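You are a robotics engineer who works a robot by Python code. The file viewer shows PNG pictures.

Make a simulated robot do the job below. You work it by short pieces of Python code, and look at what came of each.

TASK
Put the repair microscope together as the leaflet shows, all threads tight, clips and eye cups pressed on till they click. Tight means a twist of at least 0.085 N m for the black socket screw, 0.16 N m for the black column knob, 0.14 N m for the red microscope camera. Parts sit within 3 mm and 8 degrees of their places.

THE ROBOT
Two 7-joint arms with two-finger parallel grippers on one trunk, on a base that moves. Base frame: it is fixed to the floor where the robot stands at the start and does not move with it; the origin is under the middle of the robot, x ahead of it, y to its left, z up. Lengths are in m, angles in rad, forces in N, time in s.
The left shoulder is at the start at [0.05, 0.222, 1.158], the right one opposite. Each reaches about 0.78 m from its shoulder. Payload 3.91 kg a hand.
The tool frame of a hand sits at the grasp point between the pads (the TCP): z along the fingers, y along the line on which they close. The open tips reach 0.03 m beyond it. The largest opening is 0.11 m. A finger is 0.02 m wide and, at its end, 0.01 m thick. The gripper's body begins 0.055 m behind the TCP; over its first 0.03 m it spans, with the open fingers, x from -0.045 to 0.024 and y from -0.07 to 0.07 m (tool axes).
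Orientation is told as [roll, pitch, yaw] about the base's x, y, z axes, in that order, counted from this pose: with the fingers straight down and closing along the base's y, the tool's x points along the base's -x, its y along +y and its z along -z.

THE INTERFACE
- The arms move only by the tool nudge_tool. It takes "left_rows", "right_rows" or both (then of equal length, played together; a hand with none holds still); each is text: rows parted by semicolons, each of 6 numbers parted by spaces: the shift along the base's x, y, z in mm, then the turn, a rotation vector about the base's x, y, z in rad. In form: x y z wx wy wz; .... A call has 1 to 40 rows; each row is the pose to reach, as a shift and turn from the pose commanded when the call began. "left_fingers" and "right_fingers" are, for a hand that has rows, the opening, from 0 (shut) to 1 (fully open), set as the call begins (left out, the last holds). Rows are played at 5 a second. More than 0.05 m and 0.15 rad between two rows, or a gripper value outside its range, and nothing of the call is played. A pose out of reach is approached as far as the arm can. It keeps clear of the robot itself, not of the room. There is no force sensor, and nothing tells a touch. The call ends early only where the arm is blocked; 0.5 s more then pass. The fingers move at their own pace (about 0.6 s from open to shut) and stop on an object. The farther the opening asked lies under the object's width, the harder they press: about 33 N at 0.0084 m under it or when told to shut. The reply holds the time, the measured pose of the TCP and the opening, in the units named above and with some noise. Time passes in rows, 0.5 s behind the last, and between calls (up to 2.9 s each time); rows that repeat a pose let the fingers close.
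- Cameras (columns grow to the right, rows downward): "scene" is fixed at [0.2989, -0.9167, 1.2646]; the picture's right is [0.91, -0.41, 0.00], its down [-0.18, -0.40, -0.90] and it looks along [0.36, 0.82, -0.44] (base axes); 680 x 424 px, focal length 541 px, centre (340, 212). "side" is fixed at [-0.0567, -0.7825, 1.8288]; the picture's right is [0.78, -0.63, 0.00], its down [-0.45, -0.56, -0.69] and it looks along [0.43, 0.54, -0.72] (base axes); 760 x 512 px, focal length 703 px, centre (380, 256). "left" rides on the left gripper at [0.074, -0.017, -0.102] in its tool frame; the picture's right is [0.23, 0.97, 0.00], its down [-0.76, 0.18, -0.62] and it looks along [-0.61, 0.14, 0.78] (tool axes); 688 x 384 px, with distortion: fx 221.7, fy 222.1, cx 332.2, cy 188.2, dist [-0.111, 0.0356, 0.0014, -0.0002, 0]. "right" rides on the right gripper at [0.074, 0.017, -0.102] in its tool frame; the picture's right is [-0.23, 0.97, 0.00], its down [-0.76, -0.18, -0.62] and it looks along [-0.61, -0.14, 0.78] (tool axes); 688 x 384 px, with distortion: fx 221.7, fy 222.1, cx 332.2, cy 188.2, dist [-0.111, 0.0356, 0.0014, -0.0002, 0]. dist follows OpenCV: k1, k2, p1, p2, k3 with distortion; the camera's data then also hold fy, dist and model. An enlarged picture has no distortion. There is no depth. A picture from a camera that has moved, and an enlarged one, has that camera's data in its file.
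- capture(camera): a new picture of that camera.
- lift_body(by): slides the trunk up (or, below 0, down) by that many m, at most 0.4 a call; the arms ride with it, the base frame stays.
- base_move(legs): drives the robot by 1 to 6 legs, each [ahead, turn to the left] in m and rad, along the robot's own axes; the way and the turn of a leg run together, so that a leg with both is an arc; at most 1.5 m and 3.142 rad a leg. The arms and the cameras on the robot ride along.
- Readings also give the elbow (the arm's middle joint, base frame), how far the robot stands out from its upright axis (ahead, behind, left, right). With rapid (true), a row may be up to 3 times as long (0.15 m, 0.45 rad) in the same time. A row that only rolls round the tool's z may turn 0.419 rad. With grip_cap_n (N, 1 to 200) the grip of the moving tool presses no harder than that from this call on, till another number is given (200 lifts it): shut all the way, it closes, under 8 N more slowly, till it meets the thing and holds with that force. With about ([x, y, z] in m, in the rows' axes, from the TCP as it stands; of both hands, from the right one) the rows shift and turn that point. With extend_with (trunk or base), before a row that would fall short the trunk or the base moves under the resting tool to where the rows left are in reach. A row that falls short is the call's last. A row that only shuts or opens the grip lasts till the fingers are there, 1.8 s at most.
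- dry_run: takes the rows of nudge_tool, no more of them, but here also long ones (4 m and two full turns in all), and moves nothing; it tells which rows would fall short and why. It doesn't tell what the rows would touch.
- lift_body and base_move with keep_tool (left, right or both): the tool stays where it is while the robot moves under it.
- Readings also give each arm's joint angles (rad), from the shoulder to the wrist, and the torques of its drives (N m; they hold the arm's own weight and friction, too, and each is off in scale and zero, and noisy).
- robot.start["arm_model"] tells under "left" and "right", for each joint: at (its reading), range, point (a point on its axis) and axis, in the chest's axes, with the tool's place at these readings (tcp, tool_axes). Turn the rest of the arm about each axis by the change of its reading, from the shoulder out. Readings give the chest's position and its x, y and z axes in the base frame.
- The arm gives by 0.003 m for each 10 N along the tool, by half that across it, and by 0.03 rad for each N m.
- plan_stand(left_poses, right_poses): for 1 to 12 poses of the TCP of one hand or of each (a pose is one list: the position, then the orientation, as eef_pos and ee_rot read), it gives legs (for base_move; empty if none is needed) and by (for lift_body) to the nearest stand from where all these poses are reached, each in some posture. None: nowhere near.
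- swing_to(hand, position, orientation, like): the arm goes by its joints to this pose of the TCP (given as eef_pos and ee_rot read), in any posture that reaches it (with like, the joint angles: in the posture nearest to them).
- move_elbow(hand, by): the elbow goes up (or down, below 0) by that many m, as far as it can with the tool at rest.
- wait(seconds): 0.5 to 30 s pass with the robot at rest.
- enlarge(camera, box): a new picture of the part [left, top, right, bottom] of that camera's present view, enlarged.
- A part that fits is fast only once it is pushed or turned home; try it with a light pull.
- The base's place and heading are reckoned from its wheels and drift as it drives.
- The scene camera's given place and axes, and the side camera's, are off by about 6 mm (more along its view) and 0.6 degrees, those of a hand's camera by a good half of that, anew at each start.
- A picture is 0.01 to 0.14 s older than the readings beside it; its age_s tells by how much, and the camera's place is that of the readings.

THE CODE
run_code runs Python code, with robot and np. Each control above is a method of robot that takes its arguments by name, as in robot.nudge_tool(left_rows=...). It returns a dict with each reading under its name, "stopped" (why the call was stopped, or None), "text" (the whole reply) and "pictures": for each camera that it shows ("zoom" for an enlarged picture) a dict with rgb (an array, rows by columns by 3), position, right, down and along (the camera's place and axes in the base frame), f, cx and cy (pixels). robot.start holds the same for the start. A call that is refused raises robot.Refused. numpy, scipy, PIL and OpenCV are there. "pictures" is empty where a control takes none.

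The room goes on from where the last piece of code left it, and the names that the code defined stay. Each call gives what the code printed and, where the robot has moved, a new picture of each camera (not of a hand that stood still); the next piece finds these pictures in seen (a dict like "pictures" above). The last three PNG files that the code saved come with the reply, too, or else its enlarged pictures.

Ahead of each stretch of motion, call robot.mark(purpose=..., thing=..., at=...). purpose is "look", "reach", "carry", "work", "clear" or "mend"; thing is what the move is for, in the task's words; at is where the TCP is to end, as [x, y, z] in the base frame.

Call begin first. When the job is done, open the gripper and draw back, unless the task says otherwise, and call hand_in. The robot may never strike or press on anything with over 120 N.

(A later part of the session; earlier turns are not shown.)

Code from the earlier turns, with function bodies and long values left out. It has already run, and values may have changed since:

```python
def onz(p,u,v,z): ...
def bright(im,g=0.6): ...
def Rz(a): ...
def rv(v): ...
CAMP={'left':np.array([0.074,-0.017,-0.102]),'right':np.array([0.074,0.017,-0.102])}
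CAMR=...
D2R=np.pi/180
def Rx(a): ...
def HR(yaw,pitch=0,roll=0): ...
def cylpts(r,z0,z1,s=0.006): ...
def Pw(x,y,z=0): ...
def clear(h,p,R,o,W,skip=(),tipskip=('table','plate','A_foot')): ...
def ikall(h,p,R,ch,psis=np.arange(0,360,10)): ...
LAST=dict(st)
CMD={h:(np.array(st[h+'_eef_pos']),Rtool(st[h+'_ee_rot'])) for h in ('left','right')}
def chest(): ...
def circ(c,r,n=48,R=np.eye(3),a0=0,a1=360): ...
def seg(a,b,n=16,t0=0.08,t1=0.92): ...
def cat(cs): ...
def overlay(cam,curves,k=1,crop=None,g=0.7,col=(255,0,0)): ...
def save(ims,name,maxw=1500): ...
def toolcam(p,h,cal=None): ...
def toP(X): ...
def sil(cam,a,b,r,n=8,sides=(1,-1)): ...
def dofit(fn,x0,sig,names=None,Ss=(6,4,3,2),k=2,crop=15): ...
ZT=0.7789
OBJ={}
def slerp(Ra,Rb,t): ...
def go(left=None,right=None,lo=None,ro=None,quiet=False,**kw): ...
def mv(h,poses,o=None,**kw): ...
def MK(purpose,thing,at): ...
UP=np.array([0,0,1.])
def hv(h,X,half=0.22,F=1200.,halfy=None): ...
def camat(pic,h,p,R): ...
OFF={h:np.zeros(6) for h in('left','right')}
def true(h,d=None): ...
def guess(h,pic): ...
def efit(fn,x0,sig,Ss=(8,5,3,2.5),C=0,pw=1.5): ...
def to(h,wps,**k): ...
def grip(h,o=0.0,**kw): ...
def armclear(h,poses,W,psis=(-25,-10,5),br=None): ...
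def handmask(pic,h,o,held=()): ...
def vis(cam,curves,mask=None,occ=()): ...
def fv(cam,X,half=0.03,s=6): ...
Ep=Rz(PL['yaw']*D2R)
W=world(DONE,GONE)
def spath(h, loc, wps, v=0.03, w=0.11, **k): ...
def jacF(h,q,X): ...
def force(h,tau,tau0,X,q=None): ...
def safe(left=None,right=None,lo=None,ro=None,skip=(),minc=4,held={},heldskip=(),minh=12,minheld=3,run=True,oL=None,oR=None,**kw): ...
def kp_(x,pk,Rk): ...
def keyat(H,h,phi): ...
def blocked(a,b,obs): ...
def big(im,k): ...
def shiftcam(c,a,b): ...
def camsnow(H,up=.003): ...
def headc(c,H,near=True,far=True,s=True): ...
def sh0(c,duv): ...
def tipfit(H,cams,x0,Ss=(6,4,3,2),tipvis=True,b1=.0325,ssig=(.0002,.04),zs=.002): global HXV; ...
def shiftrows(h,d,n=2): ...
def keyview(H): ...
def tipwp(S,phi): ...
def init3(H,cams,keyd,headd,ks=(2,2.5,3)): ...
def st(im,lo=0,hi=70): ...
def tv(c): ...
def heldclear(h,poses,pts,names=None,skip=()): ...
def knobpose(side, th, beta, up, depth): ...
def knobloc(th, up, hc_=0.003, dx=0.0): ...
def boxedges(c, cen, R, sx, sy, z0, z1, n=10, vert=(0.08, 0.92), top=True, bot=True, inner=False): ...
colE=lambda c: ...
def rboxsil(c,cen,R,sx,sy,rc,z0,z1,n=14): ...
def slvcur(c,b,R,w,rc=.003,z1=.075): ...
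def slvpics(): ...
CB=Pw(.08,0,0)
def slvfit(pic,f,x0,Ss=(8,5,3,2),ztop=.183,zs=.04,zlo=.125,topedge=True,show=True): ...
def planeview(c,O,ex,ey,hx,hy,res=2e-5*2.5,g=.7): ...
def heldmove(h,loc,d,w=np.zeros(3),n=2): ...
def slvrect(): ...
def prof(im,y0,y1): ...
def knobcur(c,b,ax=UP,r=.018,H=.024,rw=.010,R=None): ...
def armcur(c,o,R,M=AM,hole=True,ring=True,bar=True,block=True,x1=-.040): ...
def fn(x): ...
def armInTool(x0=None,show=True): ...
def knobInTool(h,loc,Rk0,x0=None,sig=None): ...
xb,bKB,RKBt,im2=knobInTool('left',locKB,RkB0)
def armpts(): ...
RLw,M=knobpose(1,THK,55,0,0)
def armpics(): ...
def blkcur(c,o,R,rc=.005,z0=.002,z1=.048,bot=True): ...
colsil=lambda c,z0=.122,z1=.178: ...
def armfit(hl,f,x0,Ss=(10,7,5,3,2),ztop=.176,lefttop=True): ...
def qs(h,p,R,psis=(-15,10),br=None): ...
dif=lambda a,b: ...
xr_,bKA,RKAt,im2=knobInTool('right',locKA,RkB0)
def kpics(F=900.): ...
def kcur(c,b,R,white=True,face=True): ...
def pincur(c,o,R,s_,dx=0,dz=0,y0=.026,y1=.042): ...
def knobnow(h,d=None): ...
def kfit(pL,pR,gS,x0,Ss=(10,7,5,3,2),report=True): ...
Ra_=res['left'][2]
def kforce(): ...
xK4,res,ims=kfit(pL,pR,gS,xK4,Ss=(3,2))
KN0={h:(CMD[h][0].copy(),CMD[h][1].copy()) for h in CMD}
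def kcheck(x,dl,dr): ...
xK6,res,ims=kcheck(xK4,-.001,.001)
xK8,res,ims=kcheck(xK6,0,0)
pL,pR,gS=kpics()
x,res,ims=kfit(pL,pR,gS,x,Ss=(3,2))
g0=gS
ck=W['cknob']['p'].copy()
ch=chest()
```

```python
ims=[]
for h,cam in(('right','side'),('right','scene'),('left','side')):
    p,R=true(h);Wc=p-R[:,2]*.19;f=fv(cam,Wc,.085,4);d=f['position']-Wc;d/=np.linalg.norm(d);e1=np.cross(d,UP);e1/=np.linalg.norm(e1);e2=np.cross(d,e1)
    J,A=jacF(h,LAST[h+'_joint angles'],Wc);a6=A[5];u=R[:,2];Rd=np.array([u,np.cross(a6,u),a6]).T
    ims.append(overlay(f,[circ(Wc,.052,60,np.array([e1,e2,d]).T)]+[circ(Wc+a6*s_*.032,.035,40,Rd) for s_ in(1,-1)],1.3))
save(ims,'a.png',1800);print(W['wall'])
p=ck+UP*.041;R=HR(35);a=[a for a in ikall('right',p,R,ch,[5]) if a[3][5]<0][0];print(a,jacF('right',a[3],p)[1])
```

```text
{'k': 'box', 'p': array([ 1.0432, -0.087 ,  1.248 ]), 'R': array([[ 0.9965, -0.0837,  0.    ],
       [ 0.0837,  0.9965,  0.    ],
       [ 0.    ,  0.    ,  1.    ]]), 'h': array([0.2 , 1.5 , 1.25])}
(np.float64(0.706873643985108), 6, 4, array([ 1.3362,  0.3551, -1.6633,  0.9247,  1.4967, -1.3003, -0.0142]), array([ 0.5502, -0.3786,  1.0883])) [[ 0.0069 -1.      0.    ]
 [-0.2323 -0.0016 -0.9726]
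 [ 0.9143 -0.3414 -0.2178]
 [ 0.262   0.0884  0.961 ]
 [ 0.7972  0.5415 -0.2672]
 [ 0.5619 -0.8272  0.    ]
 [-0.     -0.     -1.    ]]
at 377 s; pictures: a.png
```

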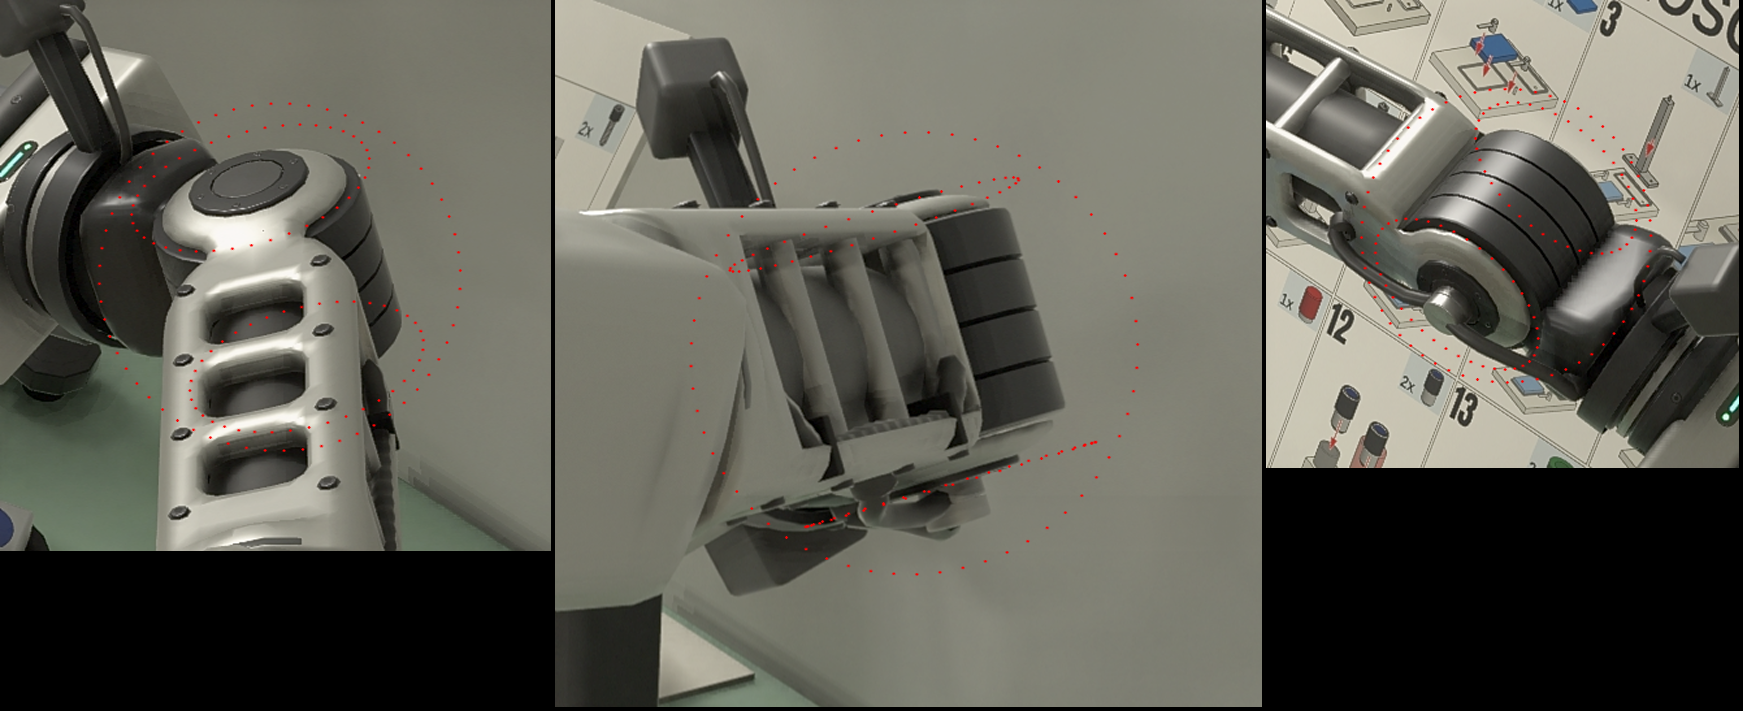

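```python
pl0,Rl0=true('left');pr0,Rr0=true('right');RC=HR(32)
La=to('left',[(pl0+Ep[:,1]*.018-Rl0[:,2]*.022,Rl0),(Pw(.0,.13,.215)-RLw@bKB,RLw)],v=.02,w=.1)
Ra=to('right',[(pr0-Ep[:,1]*.018-Rr0[:,2]*.022,Rr0),(np.array([.735,-.285,.935]),slerp(Rr0,RC,.5)),(ck+[-.004,-.012,.105],slerp(Rr0,RC,.93)),(ck+UP*.075,RC)],v=.028,w=.13,blend=.35)
print([clear('right',p+OFF['right'][:3],R,.05,W)[::2] for p,R in Ra]);print([qs('right',p,R,(0,)) for p,R in Ra[::2]]);armclear('right',Ra[::3],W,psis=(-10,10))
MK('reach','black column knob',ck+UP*.041)
ok=safe(left=La,right=Ra,minc=.5,run=False)
```

```text
[(np.float64(6.8), 'A_knobR'), (np.float64(9.5), 'A_knobR'), (np.float64(19.3), 'A_knobR'), (np.float64(20.5), 'A_knobR'), (np.float64(22.2), 'A_knobR'), (np.float64(24.6), 'A_knobR'), (np.float64(27.5), 'A_knobR'), (np.float64(30.5), 'A_knobR'), (np.float64(33.4), 'A_knobR'), (np.float64(36.5), 'A_knobR'), (np.float64(33.9), 'wall'), (np.float64(26.2), 'wall'), (np.float64(19.2), 'wall'), (np.float64(13.8), 'wall'), (np.float64(9.7), 'wall'), (np.float64(7.8), 'wall'), (np.float64(6.6), 'wall'), (np.float64(7.8), 'wall'), (np.float64(11.1), 'wall'), (np.float64(12.4), 'wall')]
[[[1.7, 2.5, -0.8, 1.4]], [[1.6, 2.5, -1.0, 1.3]], [[1.4, 2.4, -1.1, 1.1]], [[1.3, 2.3, -1.3, 1.0]], [[1.2, 2.2, -1.4, 0.8]], [[1.1, 2.1, -1.5, 0.6]], [[1.1, 1.9, -1.5, 0.5]], [[1.0, 1.8, -1.5, 0.3]], [[1.0, 1.6, -1.5, 0.2]], [[1.0, 1.5, -1.4, 0.1]]]
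arm {-10: ((10, 'wall', 5), (0.41, 6, 4)), 10: ((10, 'wall', 5), (0.13, 5, 0))}
left 20 rows; clear 3.6 ('tip', 'A_armblk') row 0.5; 
right 20 rows; clear 6.4 ('tip', 'A_armblk') row 0.5; 
hands 64 row 1; every row is in reach
checked only
at 377 s; pictures: scene, side
```

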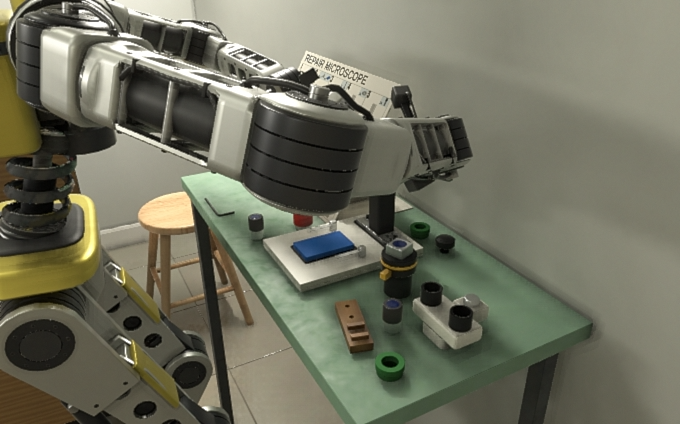

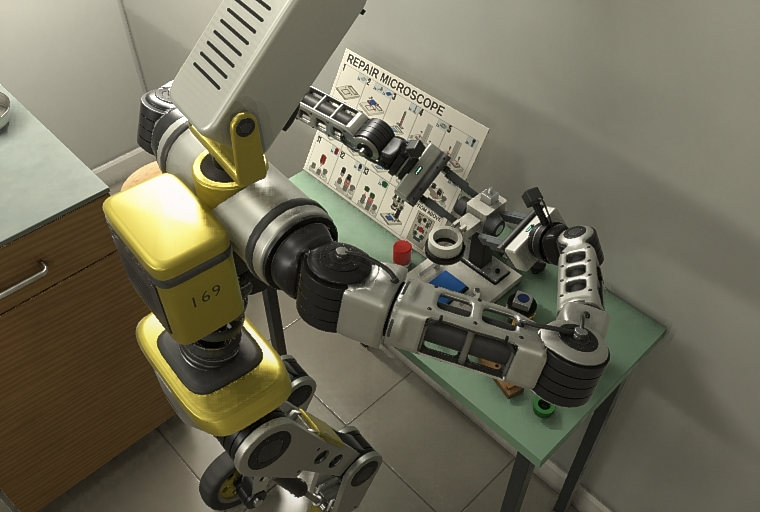

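```python
Ra=to('right',[(pr0-Ep[:,1]*.018-Rr0[:,2]*.022,Rr0),(np.array([.733,-.287,.935]),slerp(Rr0,RC,.5)),(ck+[-.016,-.018,.105],slerp(Rr0,RC,.95)),(ck+UP*.075,RC)],v=.028,w=.13,blend=.35)
cs=[clear('right',p+OFF['right'][:3],R,.05,W) for p,R in Ra];print([(float(c[0]),c[1]) for c in cs])
if min(c[0] for c in cs[2:])>11:
    ok=safe(left=La,right=Ra,minc=.5)
    hr=hv('right',ck+UP*.018,.2,1330.,.17);OFF['right']=guess('right',hr);print(OFF['right']*1000);c=camat(hr,'right',*true('right'));f=fv('scene',ck+UP*.015,.03)
    save([overlay(cm,[circ(ck+UP*.0135,.017),circ(ck+UP*.024,.017),circ(ck,.008)],k,g=.5) for cm,k in((c,2),(f,3))],'a.png',1800)
```

```text
[(6.8, 'tip'), (9.9, 'tip'), (19.4, 'tip'), (20.8, 'tip'), (22.7, 'tip'), (25.3, 'tip'), (28.2, 'tip'), (31.0, 'tip'), (34.1, 'tip'), (37.1, 'tip'), (34.9, 'wrist'), (28.6, 'wrist'), (24.0, 'wrist'), (20.5, 'wrist'), (19.0, 'wrist'), (19.1, 'wrist'), (20.6, 'wrist'), (19.2, 'wrist'), (14.1, 'wrist'), (12.4, 'wrist')]
left 20 rows; clear 3.6 ('tip', 'A_armblk') row 0.5; 
right 20 rows; clear 6.5 ('tip', 'A_armblk') row 0.5; 
hands 65 row 1; every row is in reach
t=381.5 left pos [ 0.6073 -0.0078  1.0187] err mm [ 1.  -0.   0.9] mrad [-4.  5. -1.] open 0.0499 q [ 1.44  1.11 -1.68  2.29 -1.83  0.29 -0.6 ] tau [8.54, 0.34, 5.7, 0.93, 0.13, -1.36, 0.01]
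t=381.5 right pos [ 0.7899 -0.2401  0.8534] err mm [-0.6  0.7 -1.8] mrad [-0.  2.  0.] open 0.0499 q [ 1.48  0.37 -1.83  0.98  1.66 -1.28  0.07] tau [13.83, 1.01, 5.46, 0.5, 0.05, 0.04, 0.08]
[-0.365   0.5808 -1.2358 -1.2741  3.4675  1.3963]
at 381 s; pictures: scene, right, left, side, a.png
```

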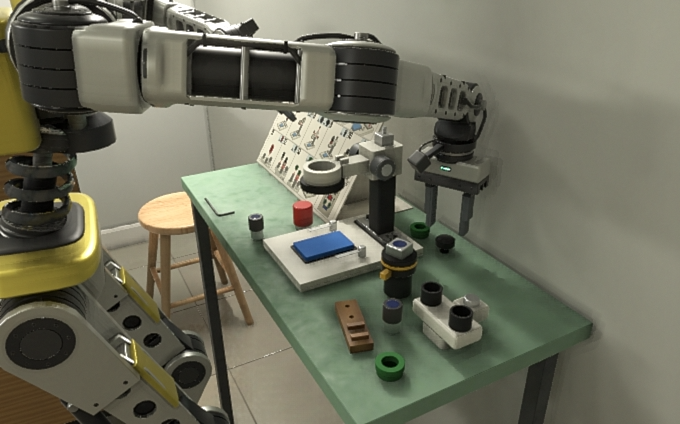

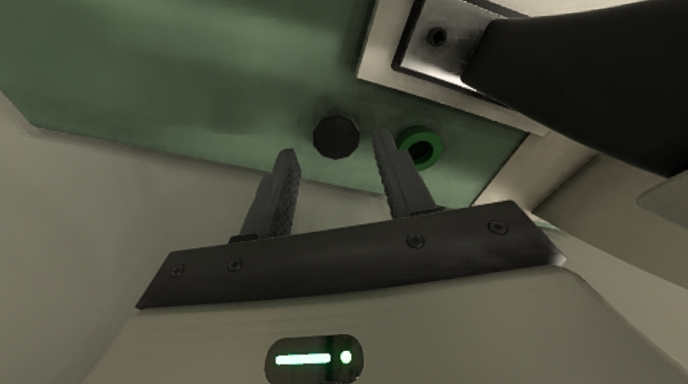

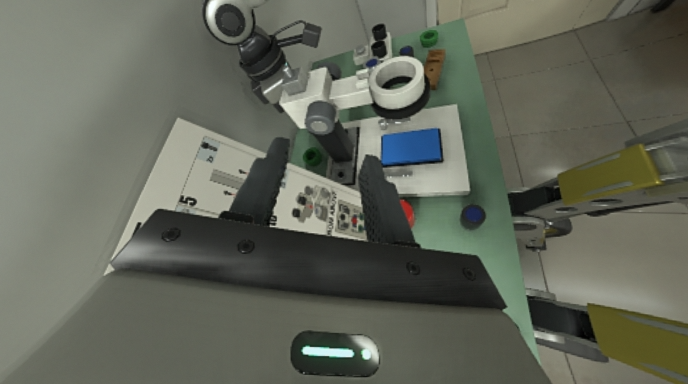

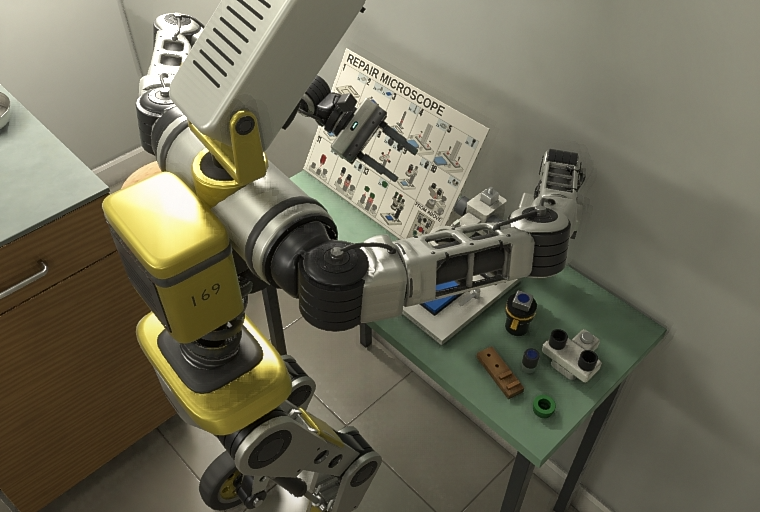

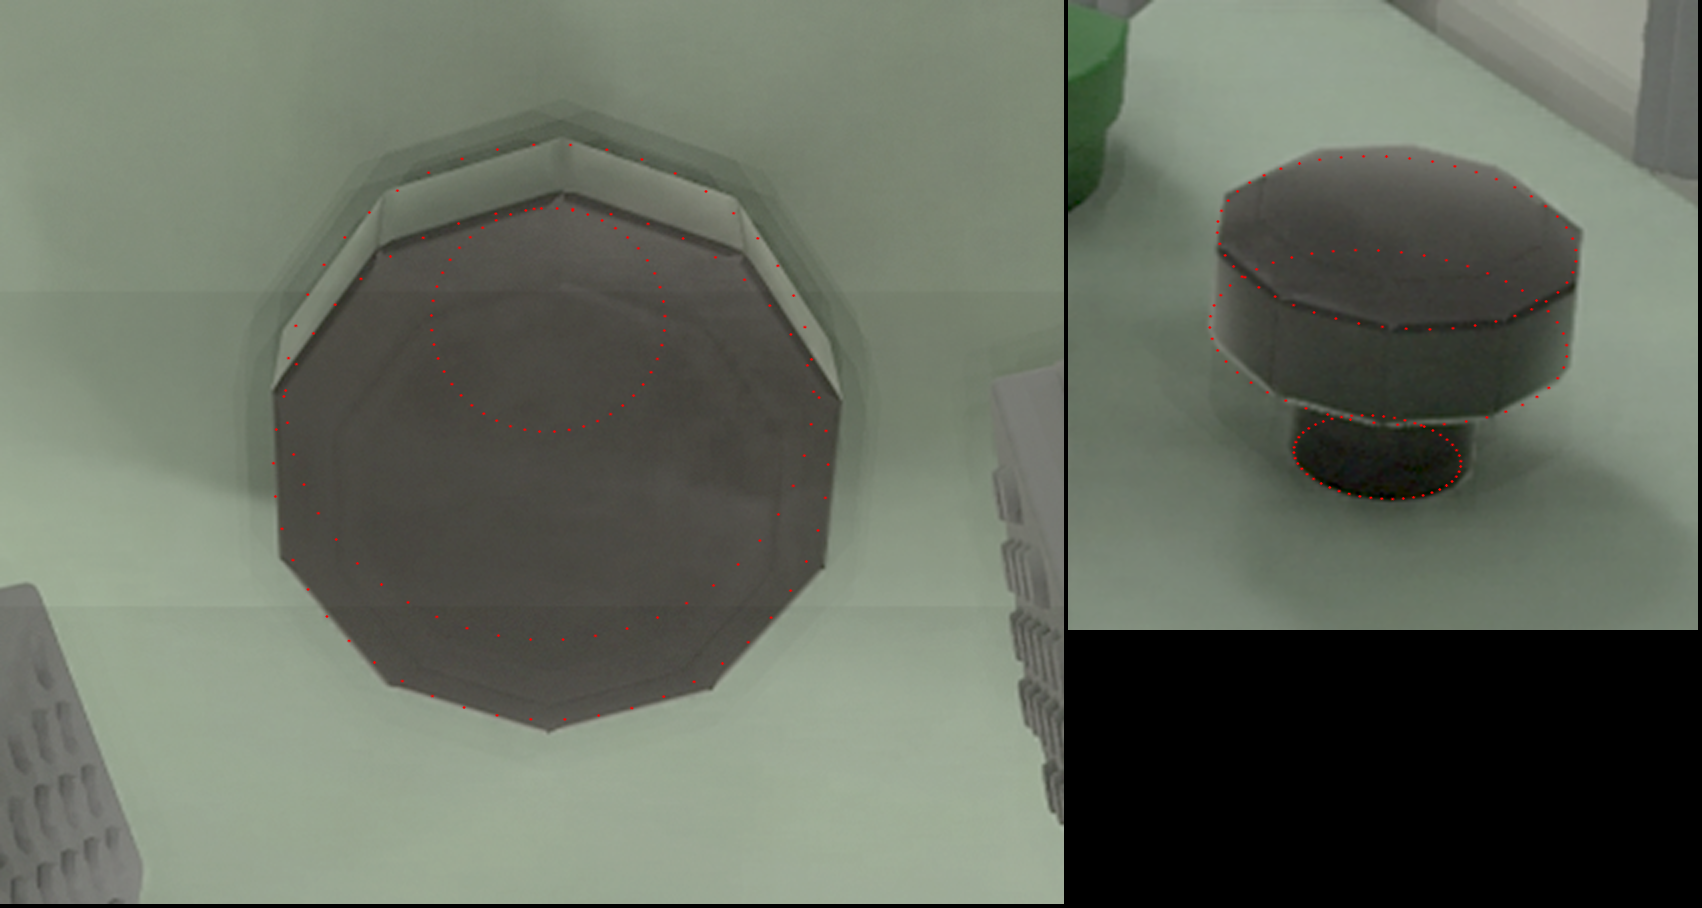

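```python
CK=dict(r=.0174,z0=.0135,z1=.0243,rs=.0088)
def deccur(c,b,ph,M=CK,R=np.eye(3),stem=True,n=4,top=True):
    cp=R.T@(c['position']-b);V=lambda k,z:b+R@[M['r']*np.cos(ph+k*np.pi/5),M['r']*np.sin(ph+k*np.pi/5),z];o=[];fv_=[]
    for k in range(10):
        a=ph+(k+.5)*np.pi/5;fv_.append(cp[0]*np.cos(a)+cp[1]*np.sin(a)>M['r']*.951)
    for k in range(10):
        if fv_[k]: o.append(seg(V(k,M['z0']),V(k+1,M['z0']),n,.15,.85))
        if top and not fv_[k]: o.append(seg(V(k,M['z1']),V(k+1,M['z1']),n,.15,.85))
        if fv_[k]!=fv_[k-1]: o.append(seg(V(k,M['z0']),V(k,M['z1']),n,.15,.85))
    if stem:
        a=np.arctan2(cp[1],cp[0])/D2R;o+=[sil(c,b+R[:,2]*.0005,b+R[:,2]*.005,M['rs'],4),circ(b,M['rs'],10,R,a0=a-70,a1=a+70)]
    return o
def fixsel(fnraw,x0):
    # keep the number of points fixed during a fit
    return fnraw
# start phase from the picture: a vertex at the picture's bottom
v=onz(c,*(np.array([549,731])/2),ZT+.0243)-ck;ph0=np.arctan2(v[1],v[0])%(np.pi/5);print(ph0/D2R)
def fn(x):
    M=dict(r=x[3],z0=x[4],z1=x[5],rs=x[6]);b=ck+[x[0],x[1],0];c2=dict(c);c2['position']=c['position']+x[7:10]
    return [(c2,cat(deccur(c2,b,x[2],M,stem=False))),(f,cat(deccur(f,b,x[2],M)))]
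x,im=dofit(fn,[0.0005,-.0003,ph0,.0174,.0135,.0243,.0088,0,0,0],[.0007,.0007,.03,.0004,.0006,.0006,.0005,.0012,.0012,.0012],'x y ph r z0 z1 rs dx dy dz',Ss=(8,5,3,2),k=2,crop=25);save(im,'a.png',1800);print(x[2]/D2R)
```

```text
19.22902937358392
{'inl': 0.75, 'rms': 0.39} x=0.0004 y=0.0001 ph=0.3200 r=0.0178 z0=0.0141 z1=0.0241 rs=0.0085 dx=0.0006 dy=-0.0002 dz=-0.0002
18.33630844172433
at 381 s; pictures: a.png
```

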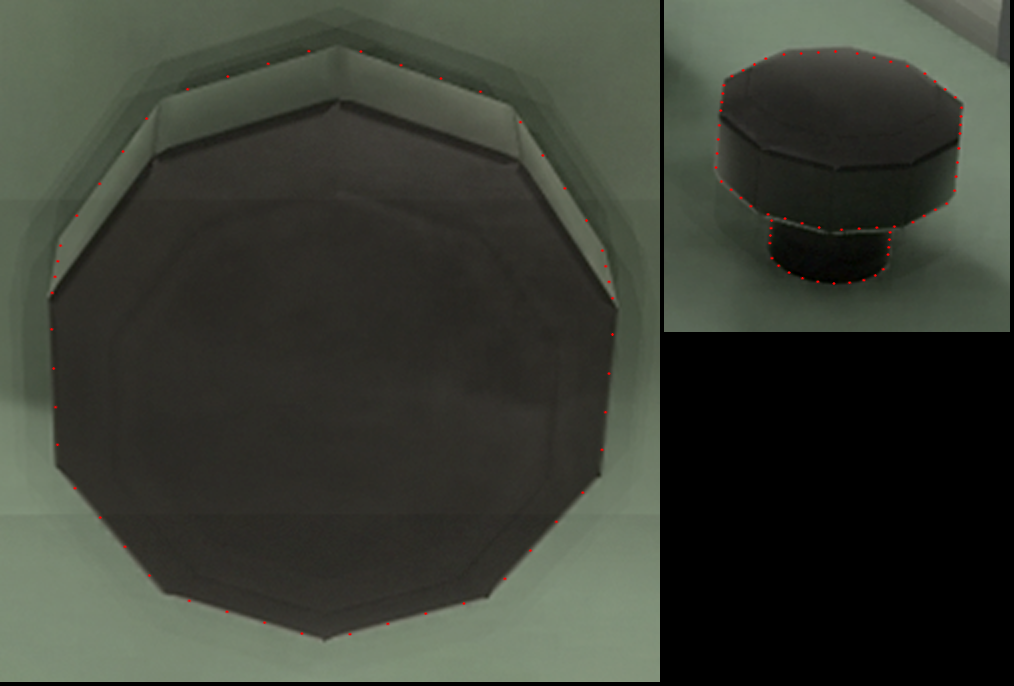

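```python
CK=dict(r=x[3],z0=x[4],z1=x[5],rs=x[6]);ckm=ck+[x[0],x[1],0];phK=x[2];OFF['right'][:3]+=x[7:10]
YC=phK/D2R;RC=HR(YC);pC=ckm+UP*.041
Ra=to('right',[(pC+UP*.012,RC),(pC,RC)],v=.014,w=.09,ease=1.5)
print([(float(c_[0]),c_[1],c_[2]) for c_ in [clear('right',p+OFF['right'][:3],R,.05,W,('cknob','wall')) for p,R in Ra]])
ok=safe(right=Ra,skip=('cknob',),minc=8)
def ckInTool(x0=None,zs=.0008):
    p,R=CMD['right'];hh=hv('right',p+R@[0,0,.02],.2,1330.,.19);ct=toolcam(hh,'right');b0=np.array([0,0,.041]);R0_=np.diag([-1.,1,-1]);m=handmask(hh,'right',LAST['right_opening'])
    cu=vis(ct,deccur(ct,b0,0.,CK,R0_,stem=False,n=6),m)
    def fn(x): Q=Rz(-x[3]);return [(ct,((cu[0]-b0)@Q.T+b0+x[:3],cu[1]@Q.T))]
    return dofit(fn,np.zeros(4) if x0 is None else x0,[.0015,.0015,zs,.03],'x y z yaw',Ss=(10,6,3,2),k=1,crop=60)
if ok:
    xc,im=ckInTool();f=fv('scene',ck+UP*.025,.04);p_,R_=true('right')
    tips=[seg(p_+R_@[sx*.01,sy*.025,.03],p_+R_@[sx*.01,sy*.025,.005],6,0,1) for sx in(1,-1) for sy in (1,-1)]
    save(im+[overlay(f,tips+deccur(f,ckm,phK,CK),2.5)],'a.png',1800)
```

```text
[(21.6, 'body', 'A_armblk'), (20.2, 'body', 'A_armblk'), (18.2, 'tip', 'cup2'), (15.3, 'tip', 'cup2'), (15.3, 'tip', 'cup2')]
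right 5 rows; clear 12.3 ('wrist', 'wall') row 1.0; 
hands 203 row 2; every row is in reach
t=382.7 right pos [ 0.7907 -0.2386  0.8195] err mm [-0.2  1.1 -1.8] mrad [ 2. -6. -2.] open 0.0499 q [ 1.43  0.34 -1.89  0.93  1.68 -1.19  0.28] tau [14.36, 0.4, 5.11, 0.21, 0.08, 0.06, 0.06]
{'inl': 0.53, 'rms': 0.34} x=-0.0002 y=-0.0004 z=0.0002 yaw=-0.0095
at 383 s; pictures: scene, right, side, a.png
```

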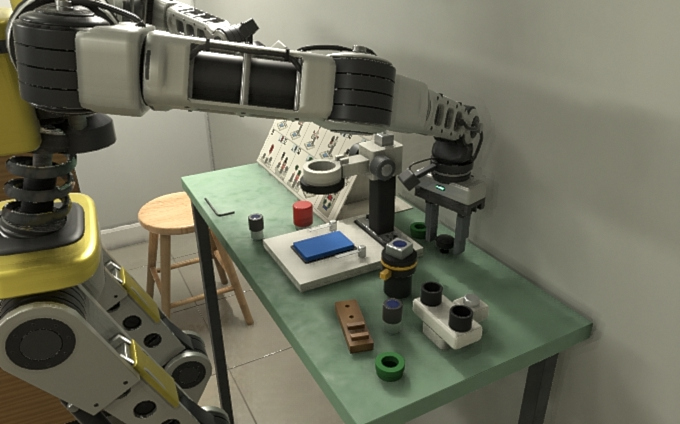

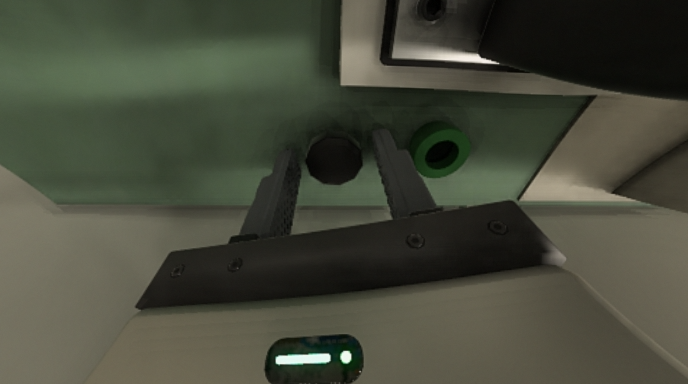

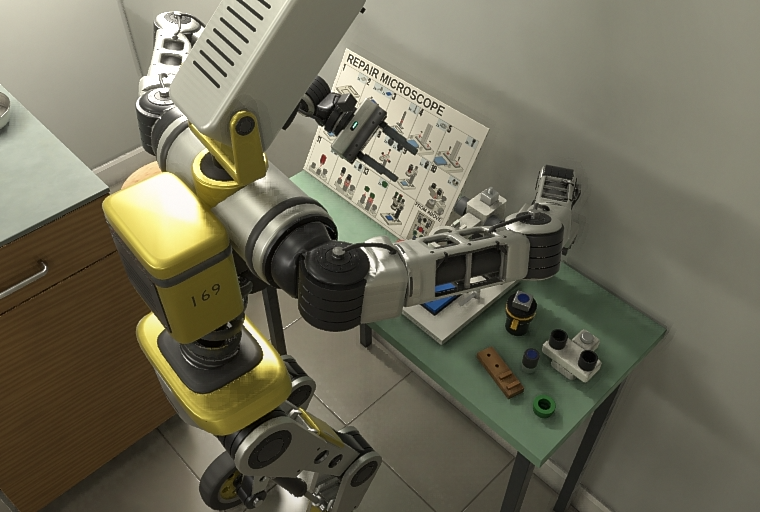

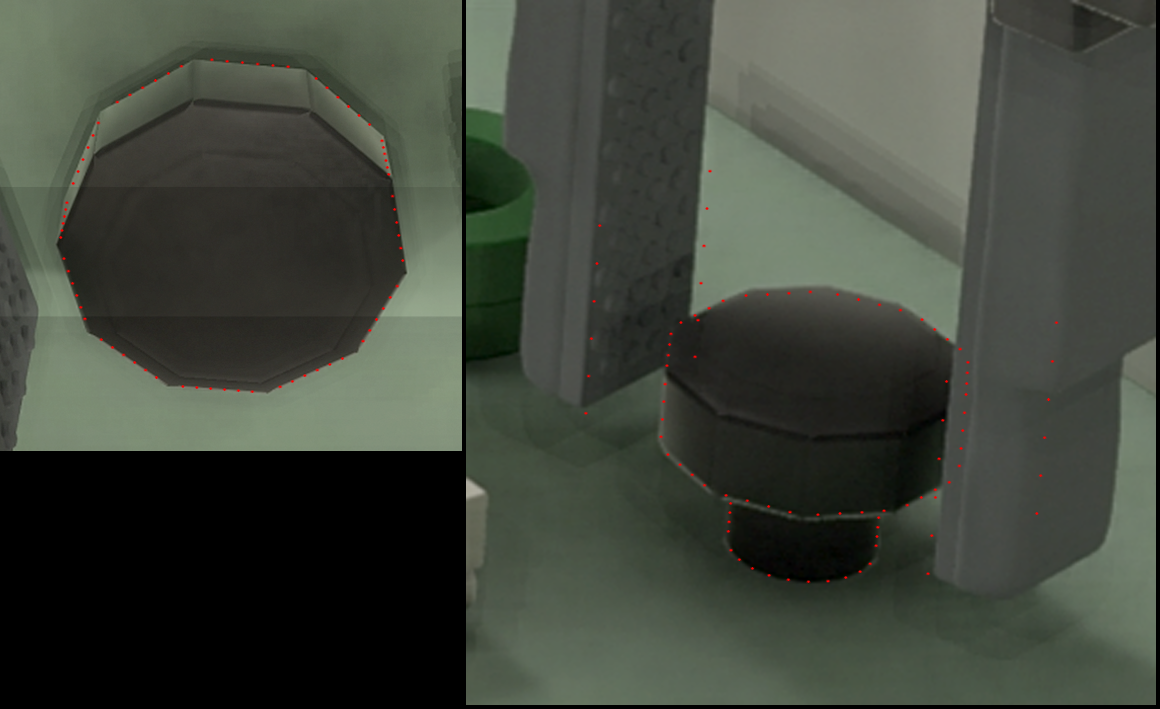

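```python
grip('right',0.)
xc,im=ckInTool();bC=np.array([0,0,.041])+xc[:3];print(bC)
ckp=np.vstack([cylpts(.0178,.014,.026,.005),cylpts(.0085,0,.014,.004)])*[1,1,-1]+bC
W.pop('cknob',None);p0,R0r=true('right');Y1=112
ST=Pw(.08,0,.199)
Ra=spath('right',bC,[(ckm+[-.004,-.004,.07],HR(YC+8)),(np.array([.765,-.228,.97]),HR(50)),(ST+[.02,-.02,.028],HR(90)),(ST+UP*.02,HR(Y1-4)),(ST+UP*.005,HR(Y1))],v=.03,w=.135,ease=2)
cs=[clear('right',p+OFF['right'][:3],R,.034,W) for p,R in Ra];print([(float(c[0]),c[1],c[2]) for c in cs]);print(heldclear('right',Ra,ckp));print(qs('right',*Ra[-1],psis=(0,15,30)))
MK('carry','black column knob',Ra[-1][0])
ok=safe(right=Ra,held={'right':ckp},heldskip=('table',),minc=9,minheld=3,minh=30)
```

```text
t=383.7 right pos [ 0.7908 -0.2386  0.8196] err mm [-0.1  1.1 -1.7] mrad [ 2. -6. -2.] open 0.035 q [ 1.43  0.34 -1.88  0.93  1.68 -1.19  0.28] tau [13.99, 0.37, 5.04, 0.22, 0.14, -0.02, 0.08]
{'inl': 0.84, 'rms': 0.41} x=-0.0001 y=-0.0001 z=0.0004 yaw=-0.0094
[-0.0001 -0.0001  0.0414]
[(13.1, 'wrist', 'wall'), (14.5, 'wrist', 'wall'), (16.5, 'wrist', 'wall'), (19.1, 'body', 'A_armblk'), (24.7, 'body', 'wall'), (28.8, 'body', 'wall'), (30.7, 'tip', 'A_armblk'), (25.7, 'tip', 'A_armblk'), (30.6, 'tip', 'A_column'), (27.7, 'tip', 'A_column'), (27.4, 'tip', 'A_stud'), (31.4, 'tip', 'A_stud'), (37.0, 'tip', 'A_stud'), (36.9, 'tip', 'A_stud'), (34.9, 'tip', 'A_stud'), (27.2, 'tip', 'A_stud'), (21.3, 'tip', 'A_stud')]
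[(6.7, 'table'), (28.4, 'table'), (49.9, 'wall'), (53.2, 'wall'), (53.7, 'A_armblk'), (47.8, 'A_armblk'), (40.8, 'A_armblk'), (36.6, 'A_armblk'), (36.4, 'A_armblk'), (34.7, 'A_armblk'), (33.1, 'A_column'), (32.7, 'A_stud'), (29.6, 'A_stud'), (25.3, 'A_stud'), (21.5, 'A_stud'), (12.7, 'A_stud'), (6.6, 'A_stud')]
[[1.5, 1.7, -1.7, -0.9], [1.5, 1.9, -1.5, -0.9], [1.5, 2.1, -1.3, -1.0]]
right 17 rows; clear 12.8 ('wrist', 'wall') row 0.5; held (6.6, 'A_stud', 17.0); 
hands 132 row 17; every row is in reach
t=387.5 right pos [ 0.705  -0.163   1.0432] err mm [-0.1  0.  -0.5] mrad [ 2. -2. -0.] open 0.035 q [ 1.8   0.44 -1.66  1.48  1.78 -1.6  -0.91] tau [11.96, 0.24, 6.65, -0.5, 0.08, 0.0, 0.04]
at 388 s; pictures: scene, right, side, 1671_zoom.png, 1672_zoom.png
```

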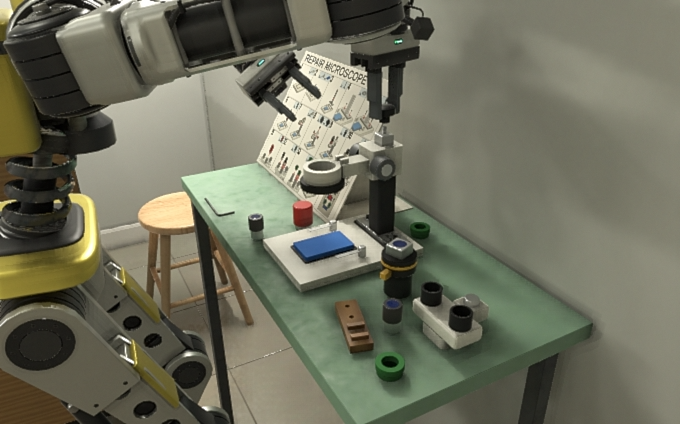

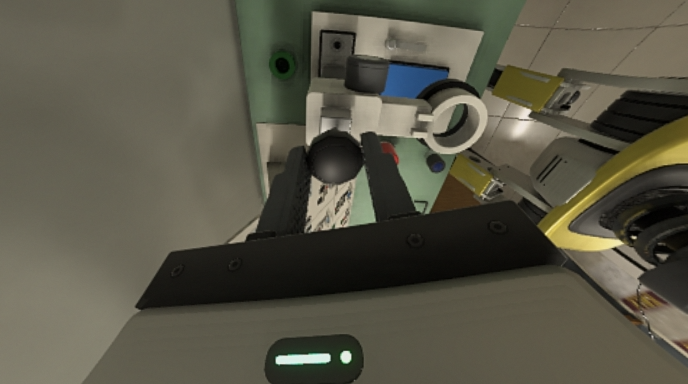

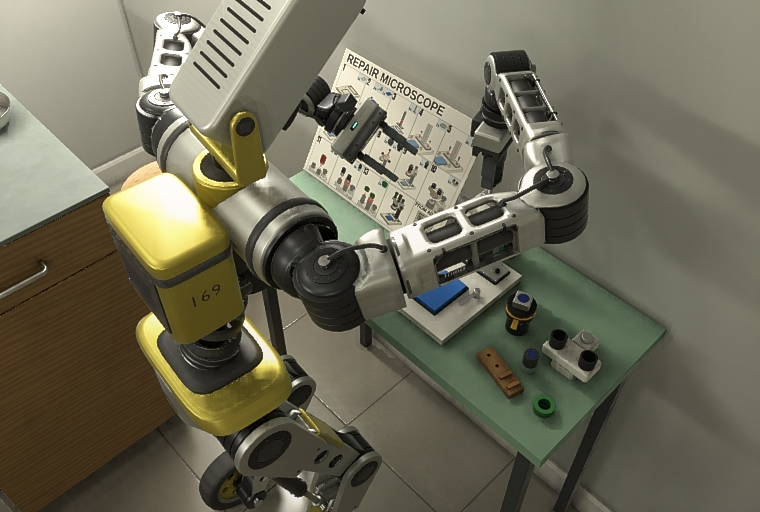

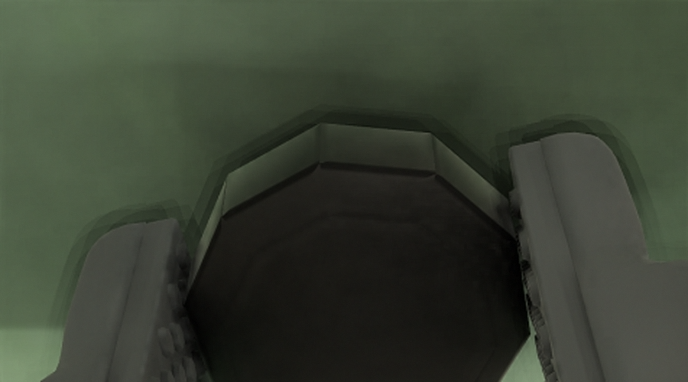

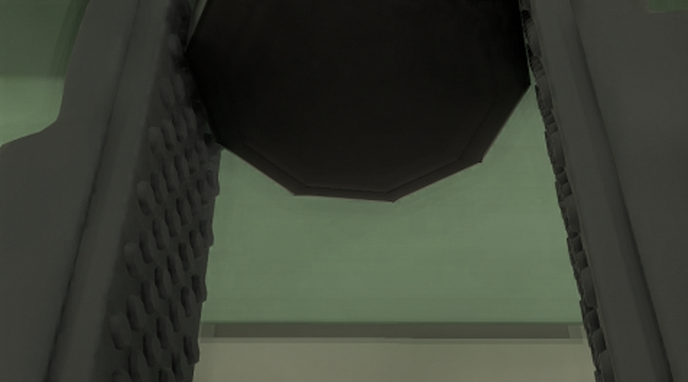

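```python
def studpics():
    hl=hv('left',ST+UP*.006,.12,1330.,.12);return camat(hl,'left',*true('left')),fv('scene',ST+UP*.006,.03)
hl=hv('left',ST,.12,1330.,.12);OFF['left']=guess('left',hl)
cl,f=studpics();p_,R_=true('right');b_=p_+R_@bC
def stemc(c,b,z1=.008): a=np.arctan2(*(c['position']-b)[[1,0]])/D2R;return [sil(c,b+UP*.0007,b+UP*z1,CK['rs'],6),circ(b,CK['rs'],12,a0=a-75,a1=a+75)]
def studc(c,z1=.196): return [sil(c,Pw(.08,0,.189),Pw(.08,0,z1),.0039,6)]+rboxsil(c,CB,Ep,.0233,.0233,.0008,.171,.184,6)
save([overlay(c,stemc(c,b_)+studc(c)+[circ(ST,.003,12)],k) for c,k in((cl,2.6),(f,3.6))],'a.png',1800)
```

```text
at 388 s; pictures: a.png
```

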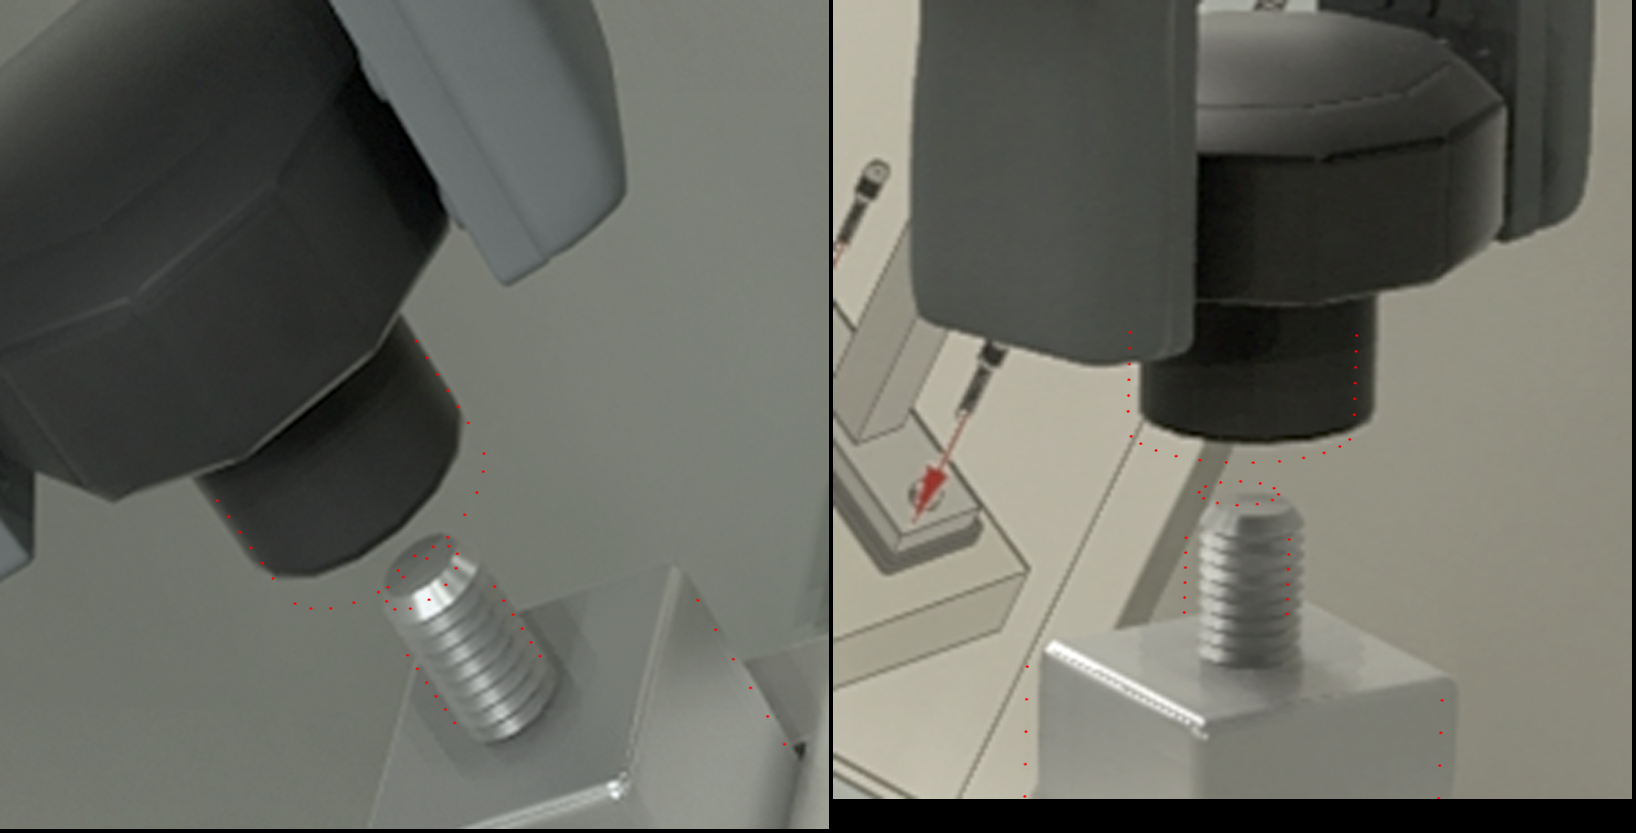

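```python
def studfit(cl,f,x0,Ss=(6,4,3,2),z1=.196,top=True):
    p_,R_=true('right');b0=p_+R_@bC
    def fn(x):
        b=b0+x[:3];o=[];w=.0233/2-.0003
        for c,sh in((cl,x[3:5]),(f,x[5:7])):
            c=shiftcam(c,*sh);a=np.arctan2(*(c['position']-b)[[1,0]])/D2R
            cs=[sil(c,b+UP*.0007,b+UP*.005,x[7],6),circ(b,x[7],12,a0=a-75,a1=a+75)]+rboxsil(c,CB,Ep,.0233,.0233,.0008,.174,.184,6)
            if z1: cs+=[sil(c,Pw(.08,0,.1905),Pw(.08,0,z1),x[8],6)]
            if top: cs+=[circ(Pw(.08,0,x[9]),.0028,8,a0=a+110,a1=a+250)]
            sy=1 if toP(c['position'])[1]>0 else -1
            cs+=[seg(Pw(.08+w,sy*w,.1861),Pw(.08+w,-sy*w,.1861),5,.1,.45),seg(Pw(.08-w,-sy*w,.1861),Pw(.08+w,-sy*w,.1861),5,.1,.4)]
            o.append((c,cat(cs)))
        return o
    x,i=efit(fn,x0,[.002]*7+[.0003,.0002,.0007],Ss);print(i,'stem-stud mm',np.round(toP(b0+x[:3])*1000-[80,0,x[9]*1000],2),'z',round(toP(b0+x[:3])[2]*1000,2),np.round(x[3:]*1000,2))
    return x,[overlay(c,[cur],k) for (c,cur),k in zip(fn(x),(2.6,3.6))]
x0=init3(ST,[cl,f,f],[(-20,-32),(16,-20),(16,-20)],[(-3,-10),(14,12),(14,12)],(2.6,3.6,3.6))
z_=lambda c:(ST-c['position'])@c['along']/c['f']
x0=np.r_[x0[:3],np.array([3,10])/2.6*z_(cl),-np.array([14,9])/3.6*z_(f),.0088,.0039,.1985]
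xs_,im=studfit(cl,f,x0);xs_,im=studfit(cl,f,xs_,Ss=(3,2));save(im,'a.png',1800)
```

```text
[ 0.0722 -0.4147  2.9148] [ 0.2901  0.093   0.187  -0.1283  0.187  -0.1283]
{'inl': 0.8, 'rms': 0.33} stem-stud mm [0.36 0.47 7.09] z 205.59 [  0.48   1.37  -1.06  -0.23   8.8    3.85 198.49]
{'inl': 0.83, 'rms': 0.36} stem-stud mm [0.36 0.48 7.1 ] z 205.56 [  0.49   1.4   -1.07  -0.22   8.8    3.85 198.47]
at 388 s; pictures: a.png
```

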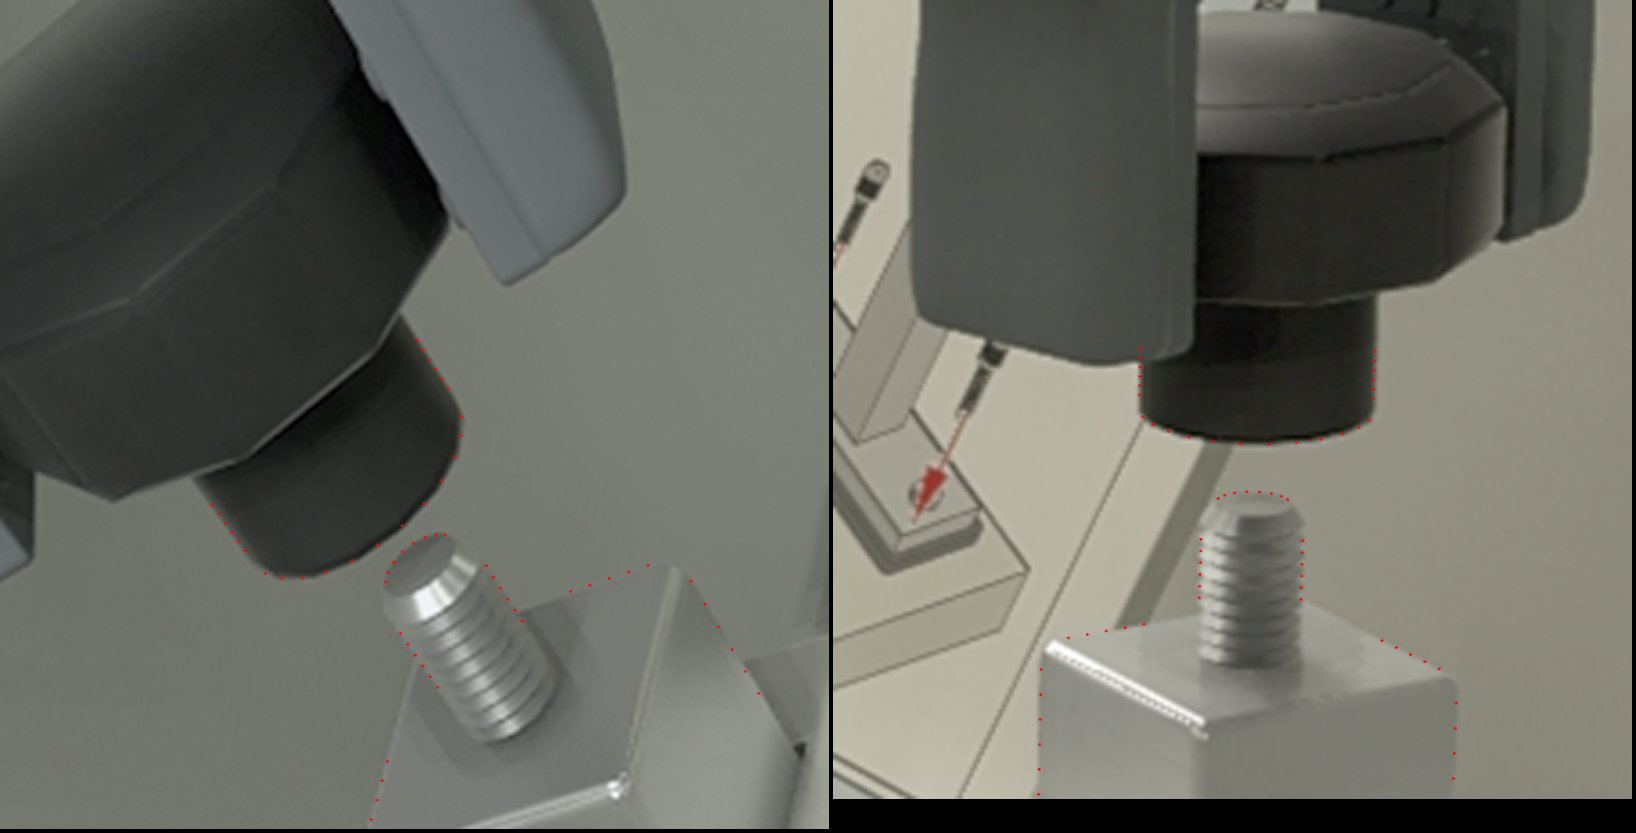

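```python
tau0=np.array(LAST['right_joint torques'])
mv('right',heldmove('right',bC,Ep@[-.0003,-.0004,-.0055],n=1)+heldmove('right',bC,Ep@[-.0003,-.0004,-.0105],n=2)[1:])
print(force('right',LAST['right_joint torques'],tau0,ST)[0])
cl,f=studpics();x0=xs_.copy();x0[2]+=.001
xs2,im=studfit(cl,f,x0,Ss=(14,9,5,3,2),z1=None,top=False);save(im,'a.png',1800)
```

```text
t=388.3 right pos [ 0.7046 -0.1636  1.0321] err mm [-0.2 -0.1 -1.1] mrad [ 2. -2.  1.] open 0.035 q [ 1.78  0.44 -1.66  1.49  1.76 -1.58 -0.91] tau [12.11, 0.81, 6.28, 0.17, 0.05, 0.04, 0.12]
[0.0249 0.0767 0.5425]
{'inl': 0.75, 'rms': 0.32} stem-stud mm [ 0.2  -0.03 -3.05] z 195.41 [  0.52   1.55  -1.04  -0.22   8.81   3.85 198.47]
at 388 s; pictures: scene, right, side, a.png
```

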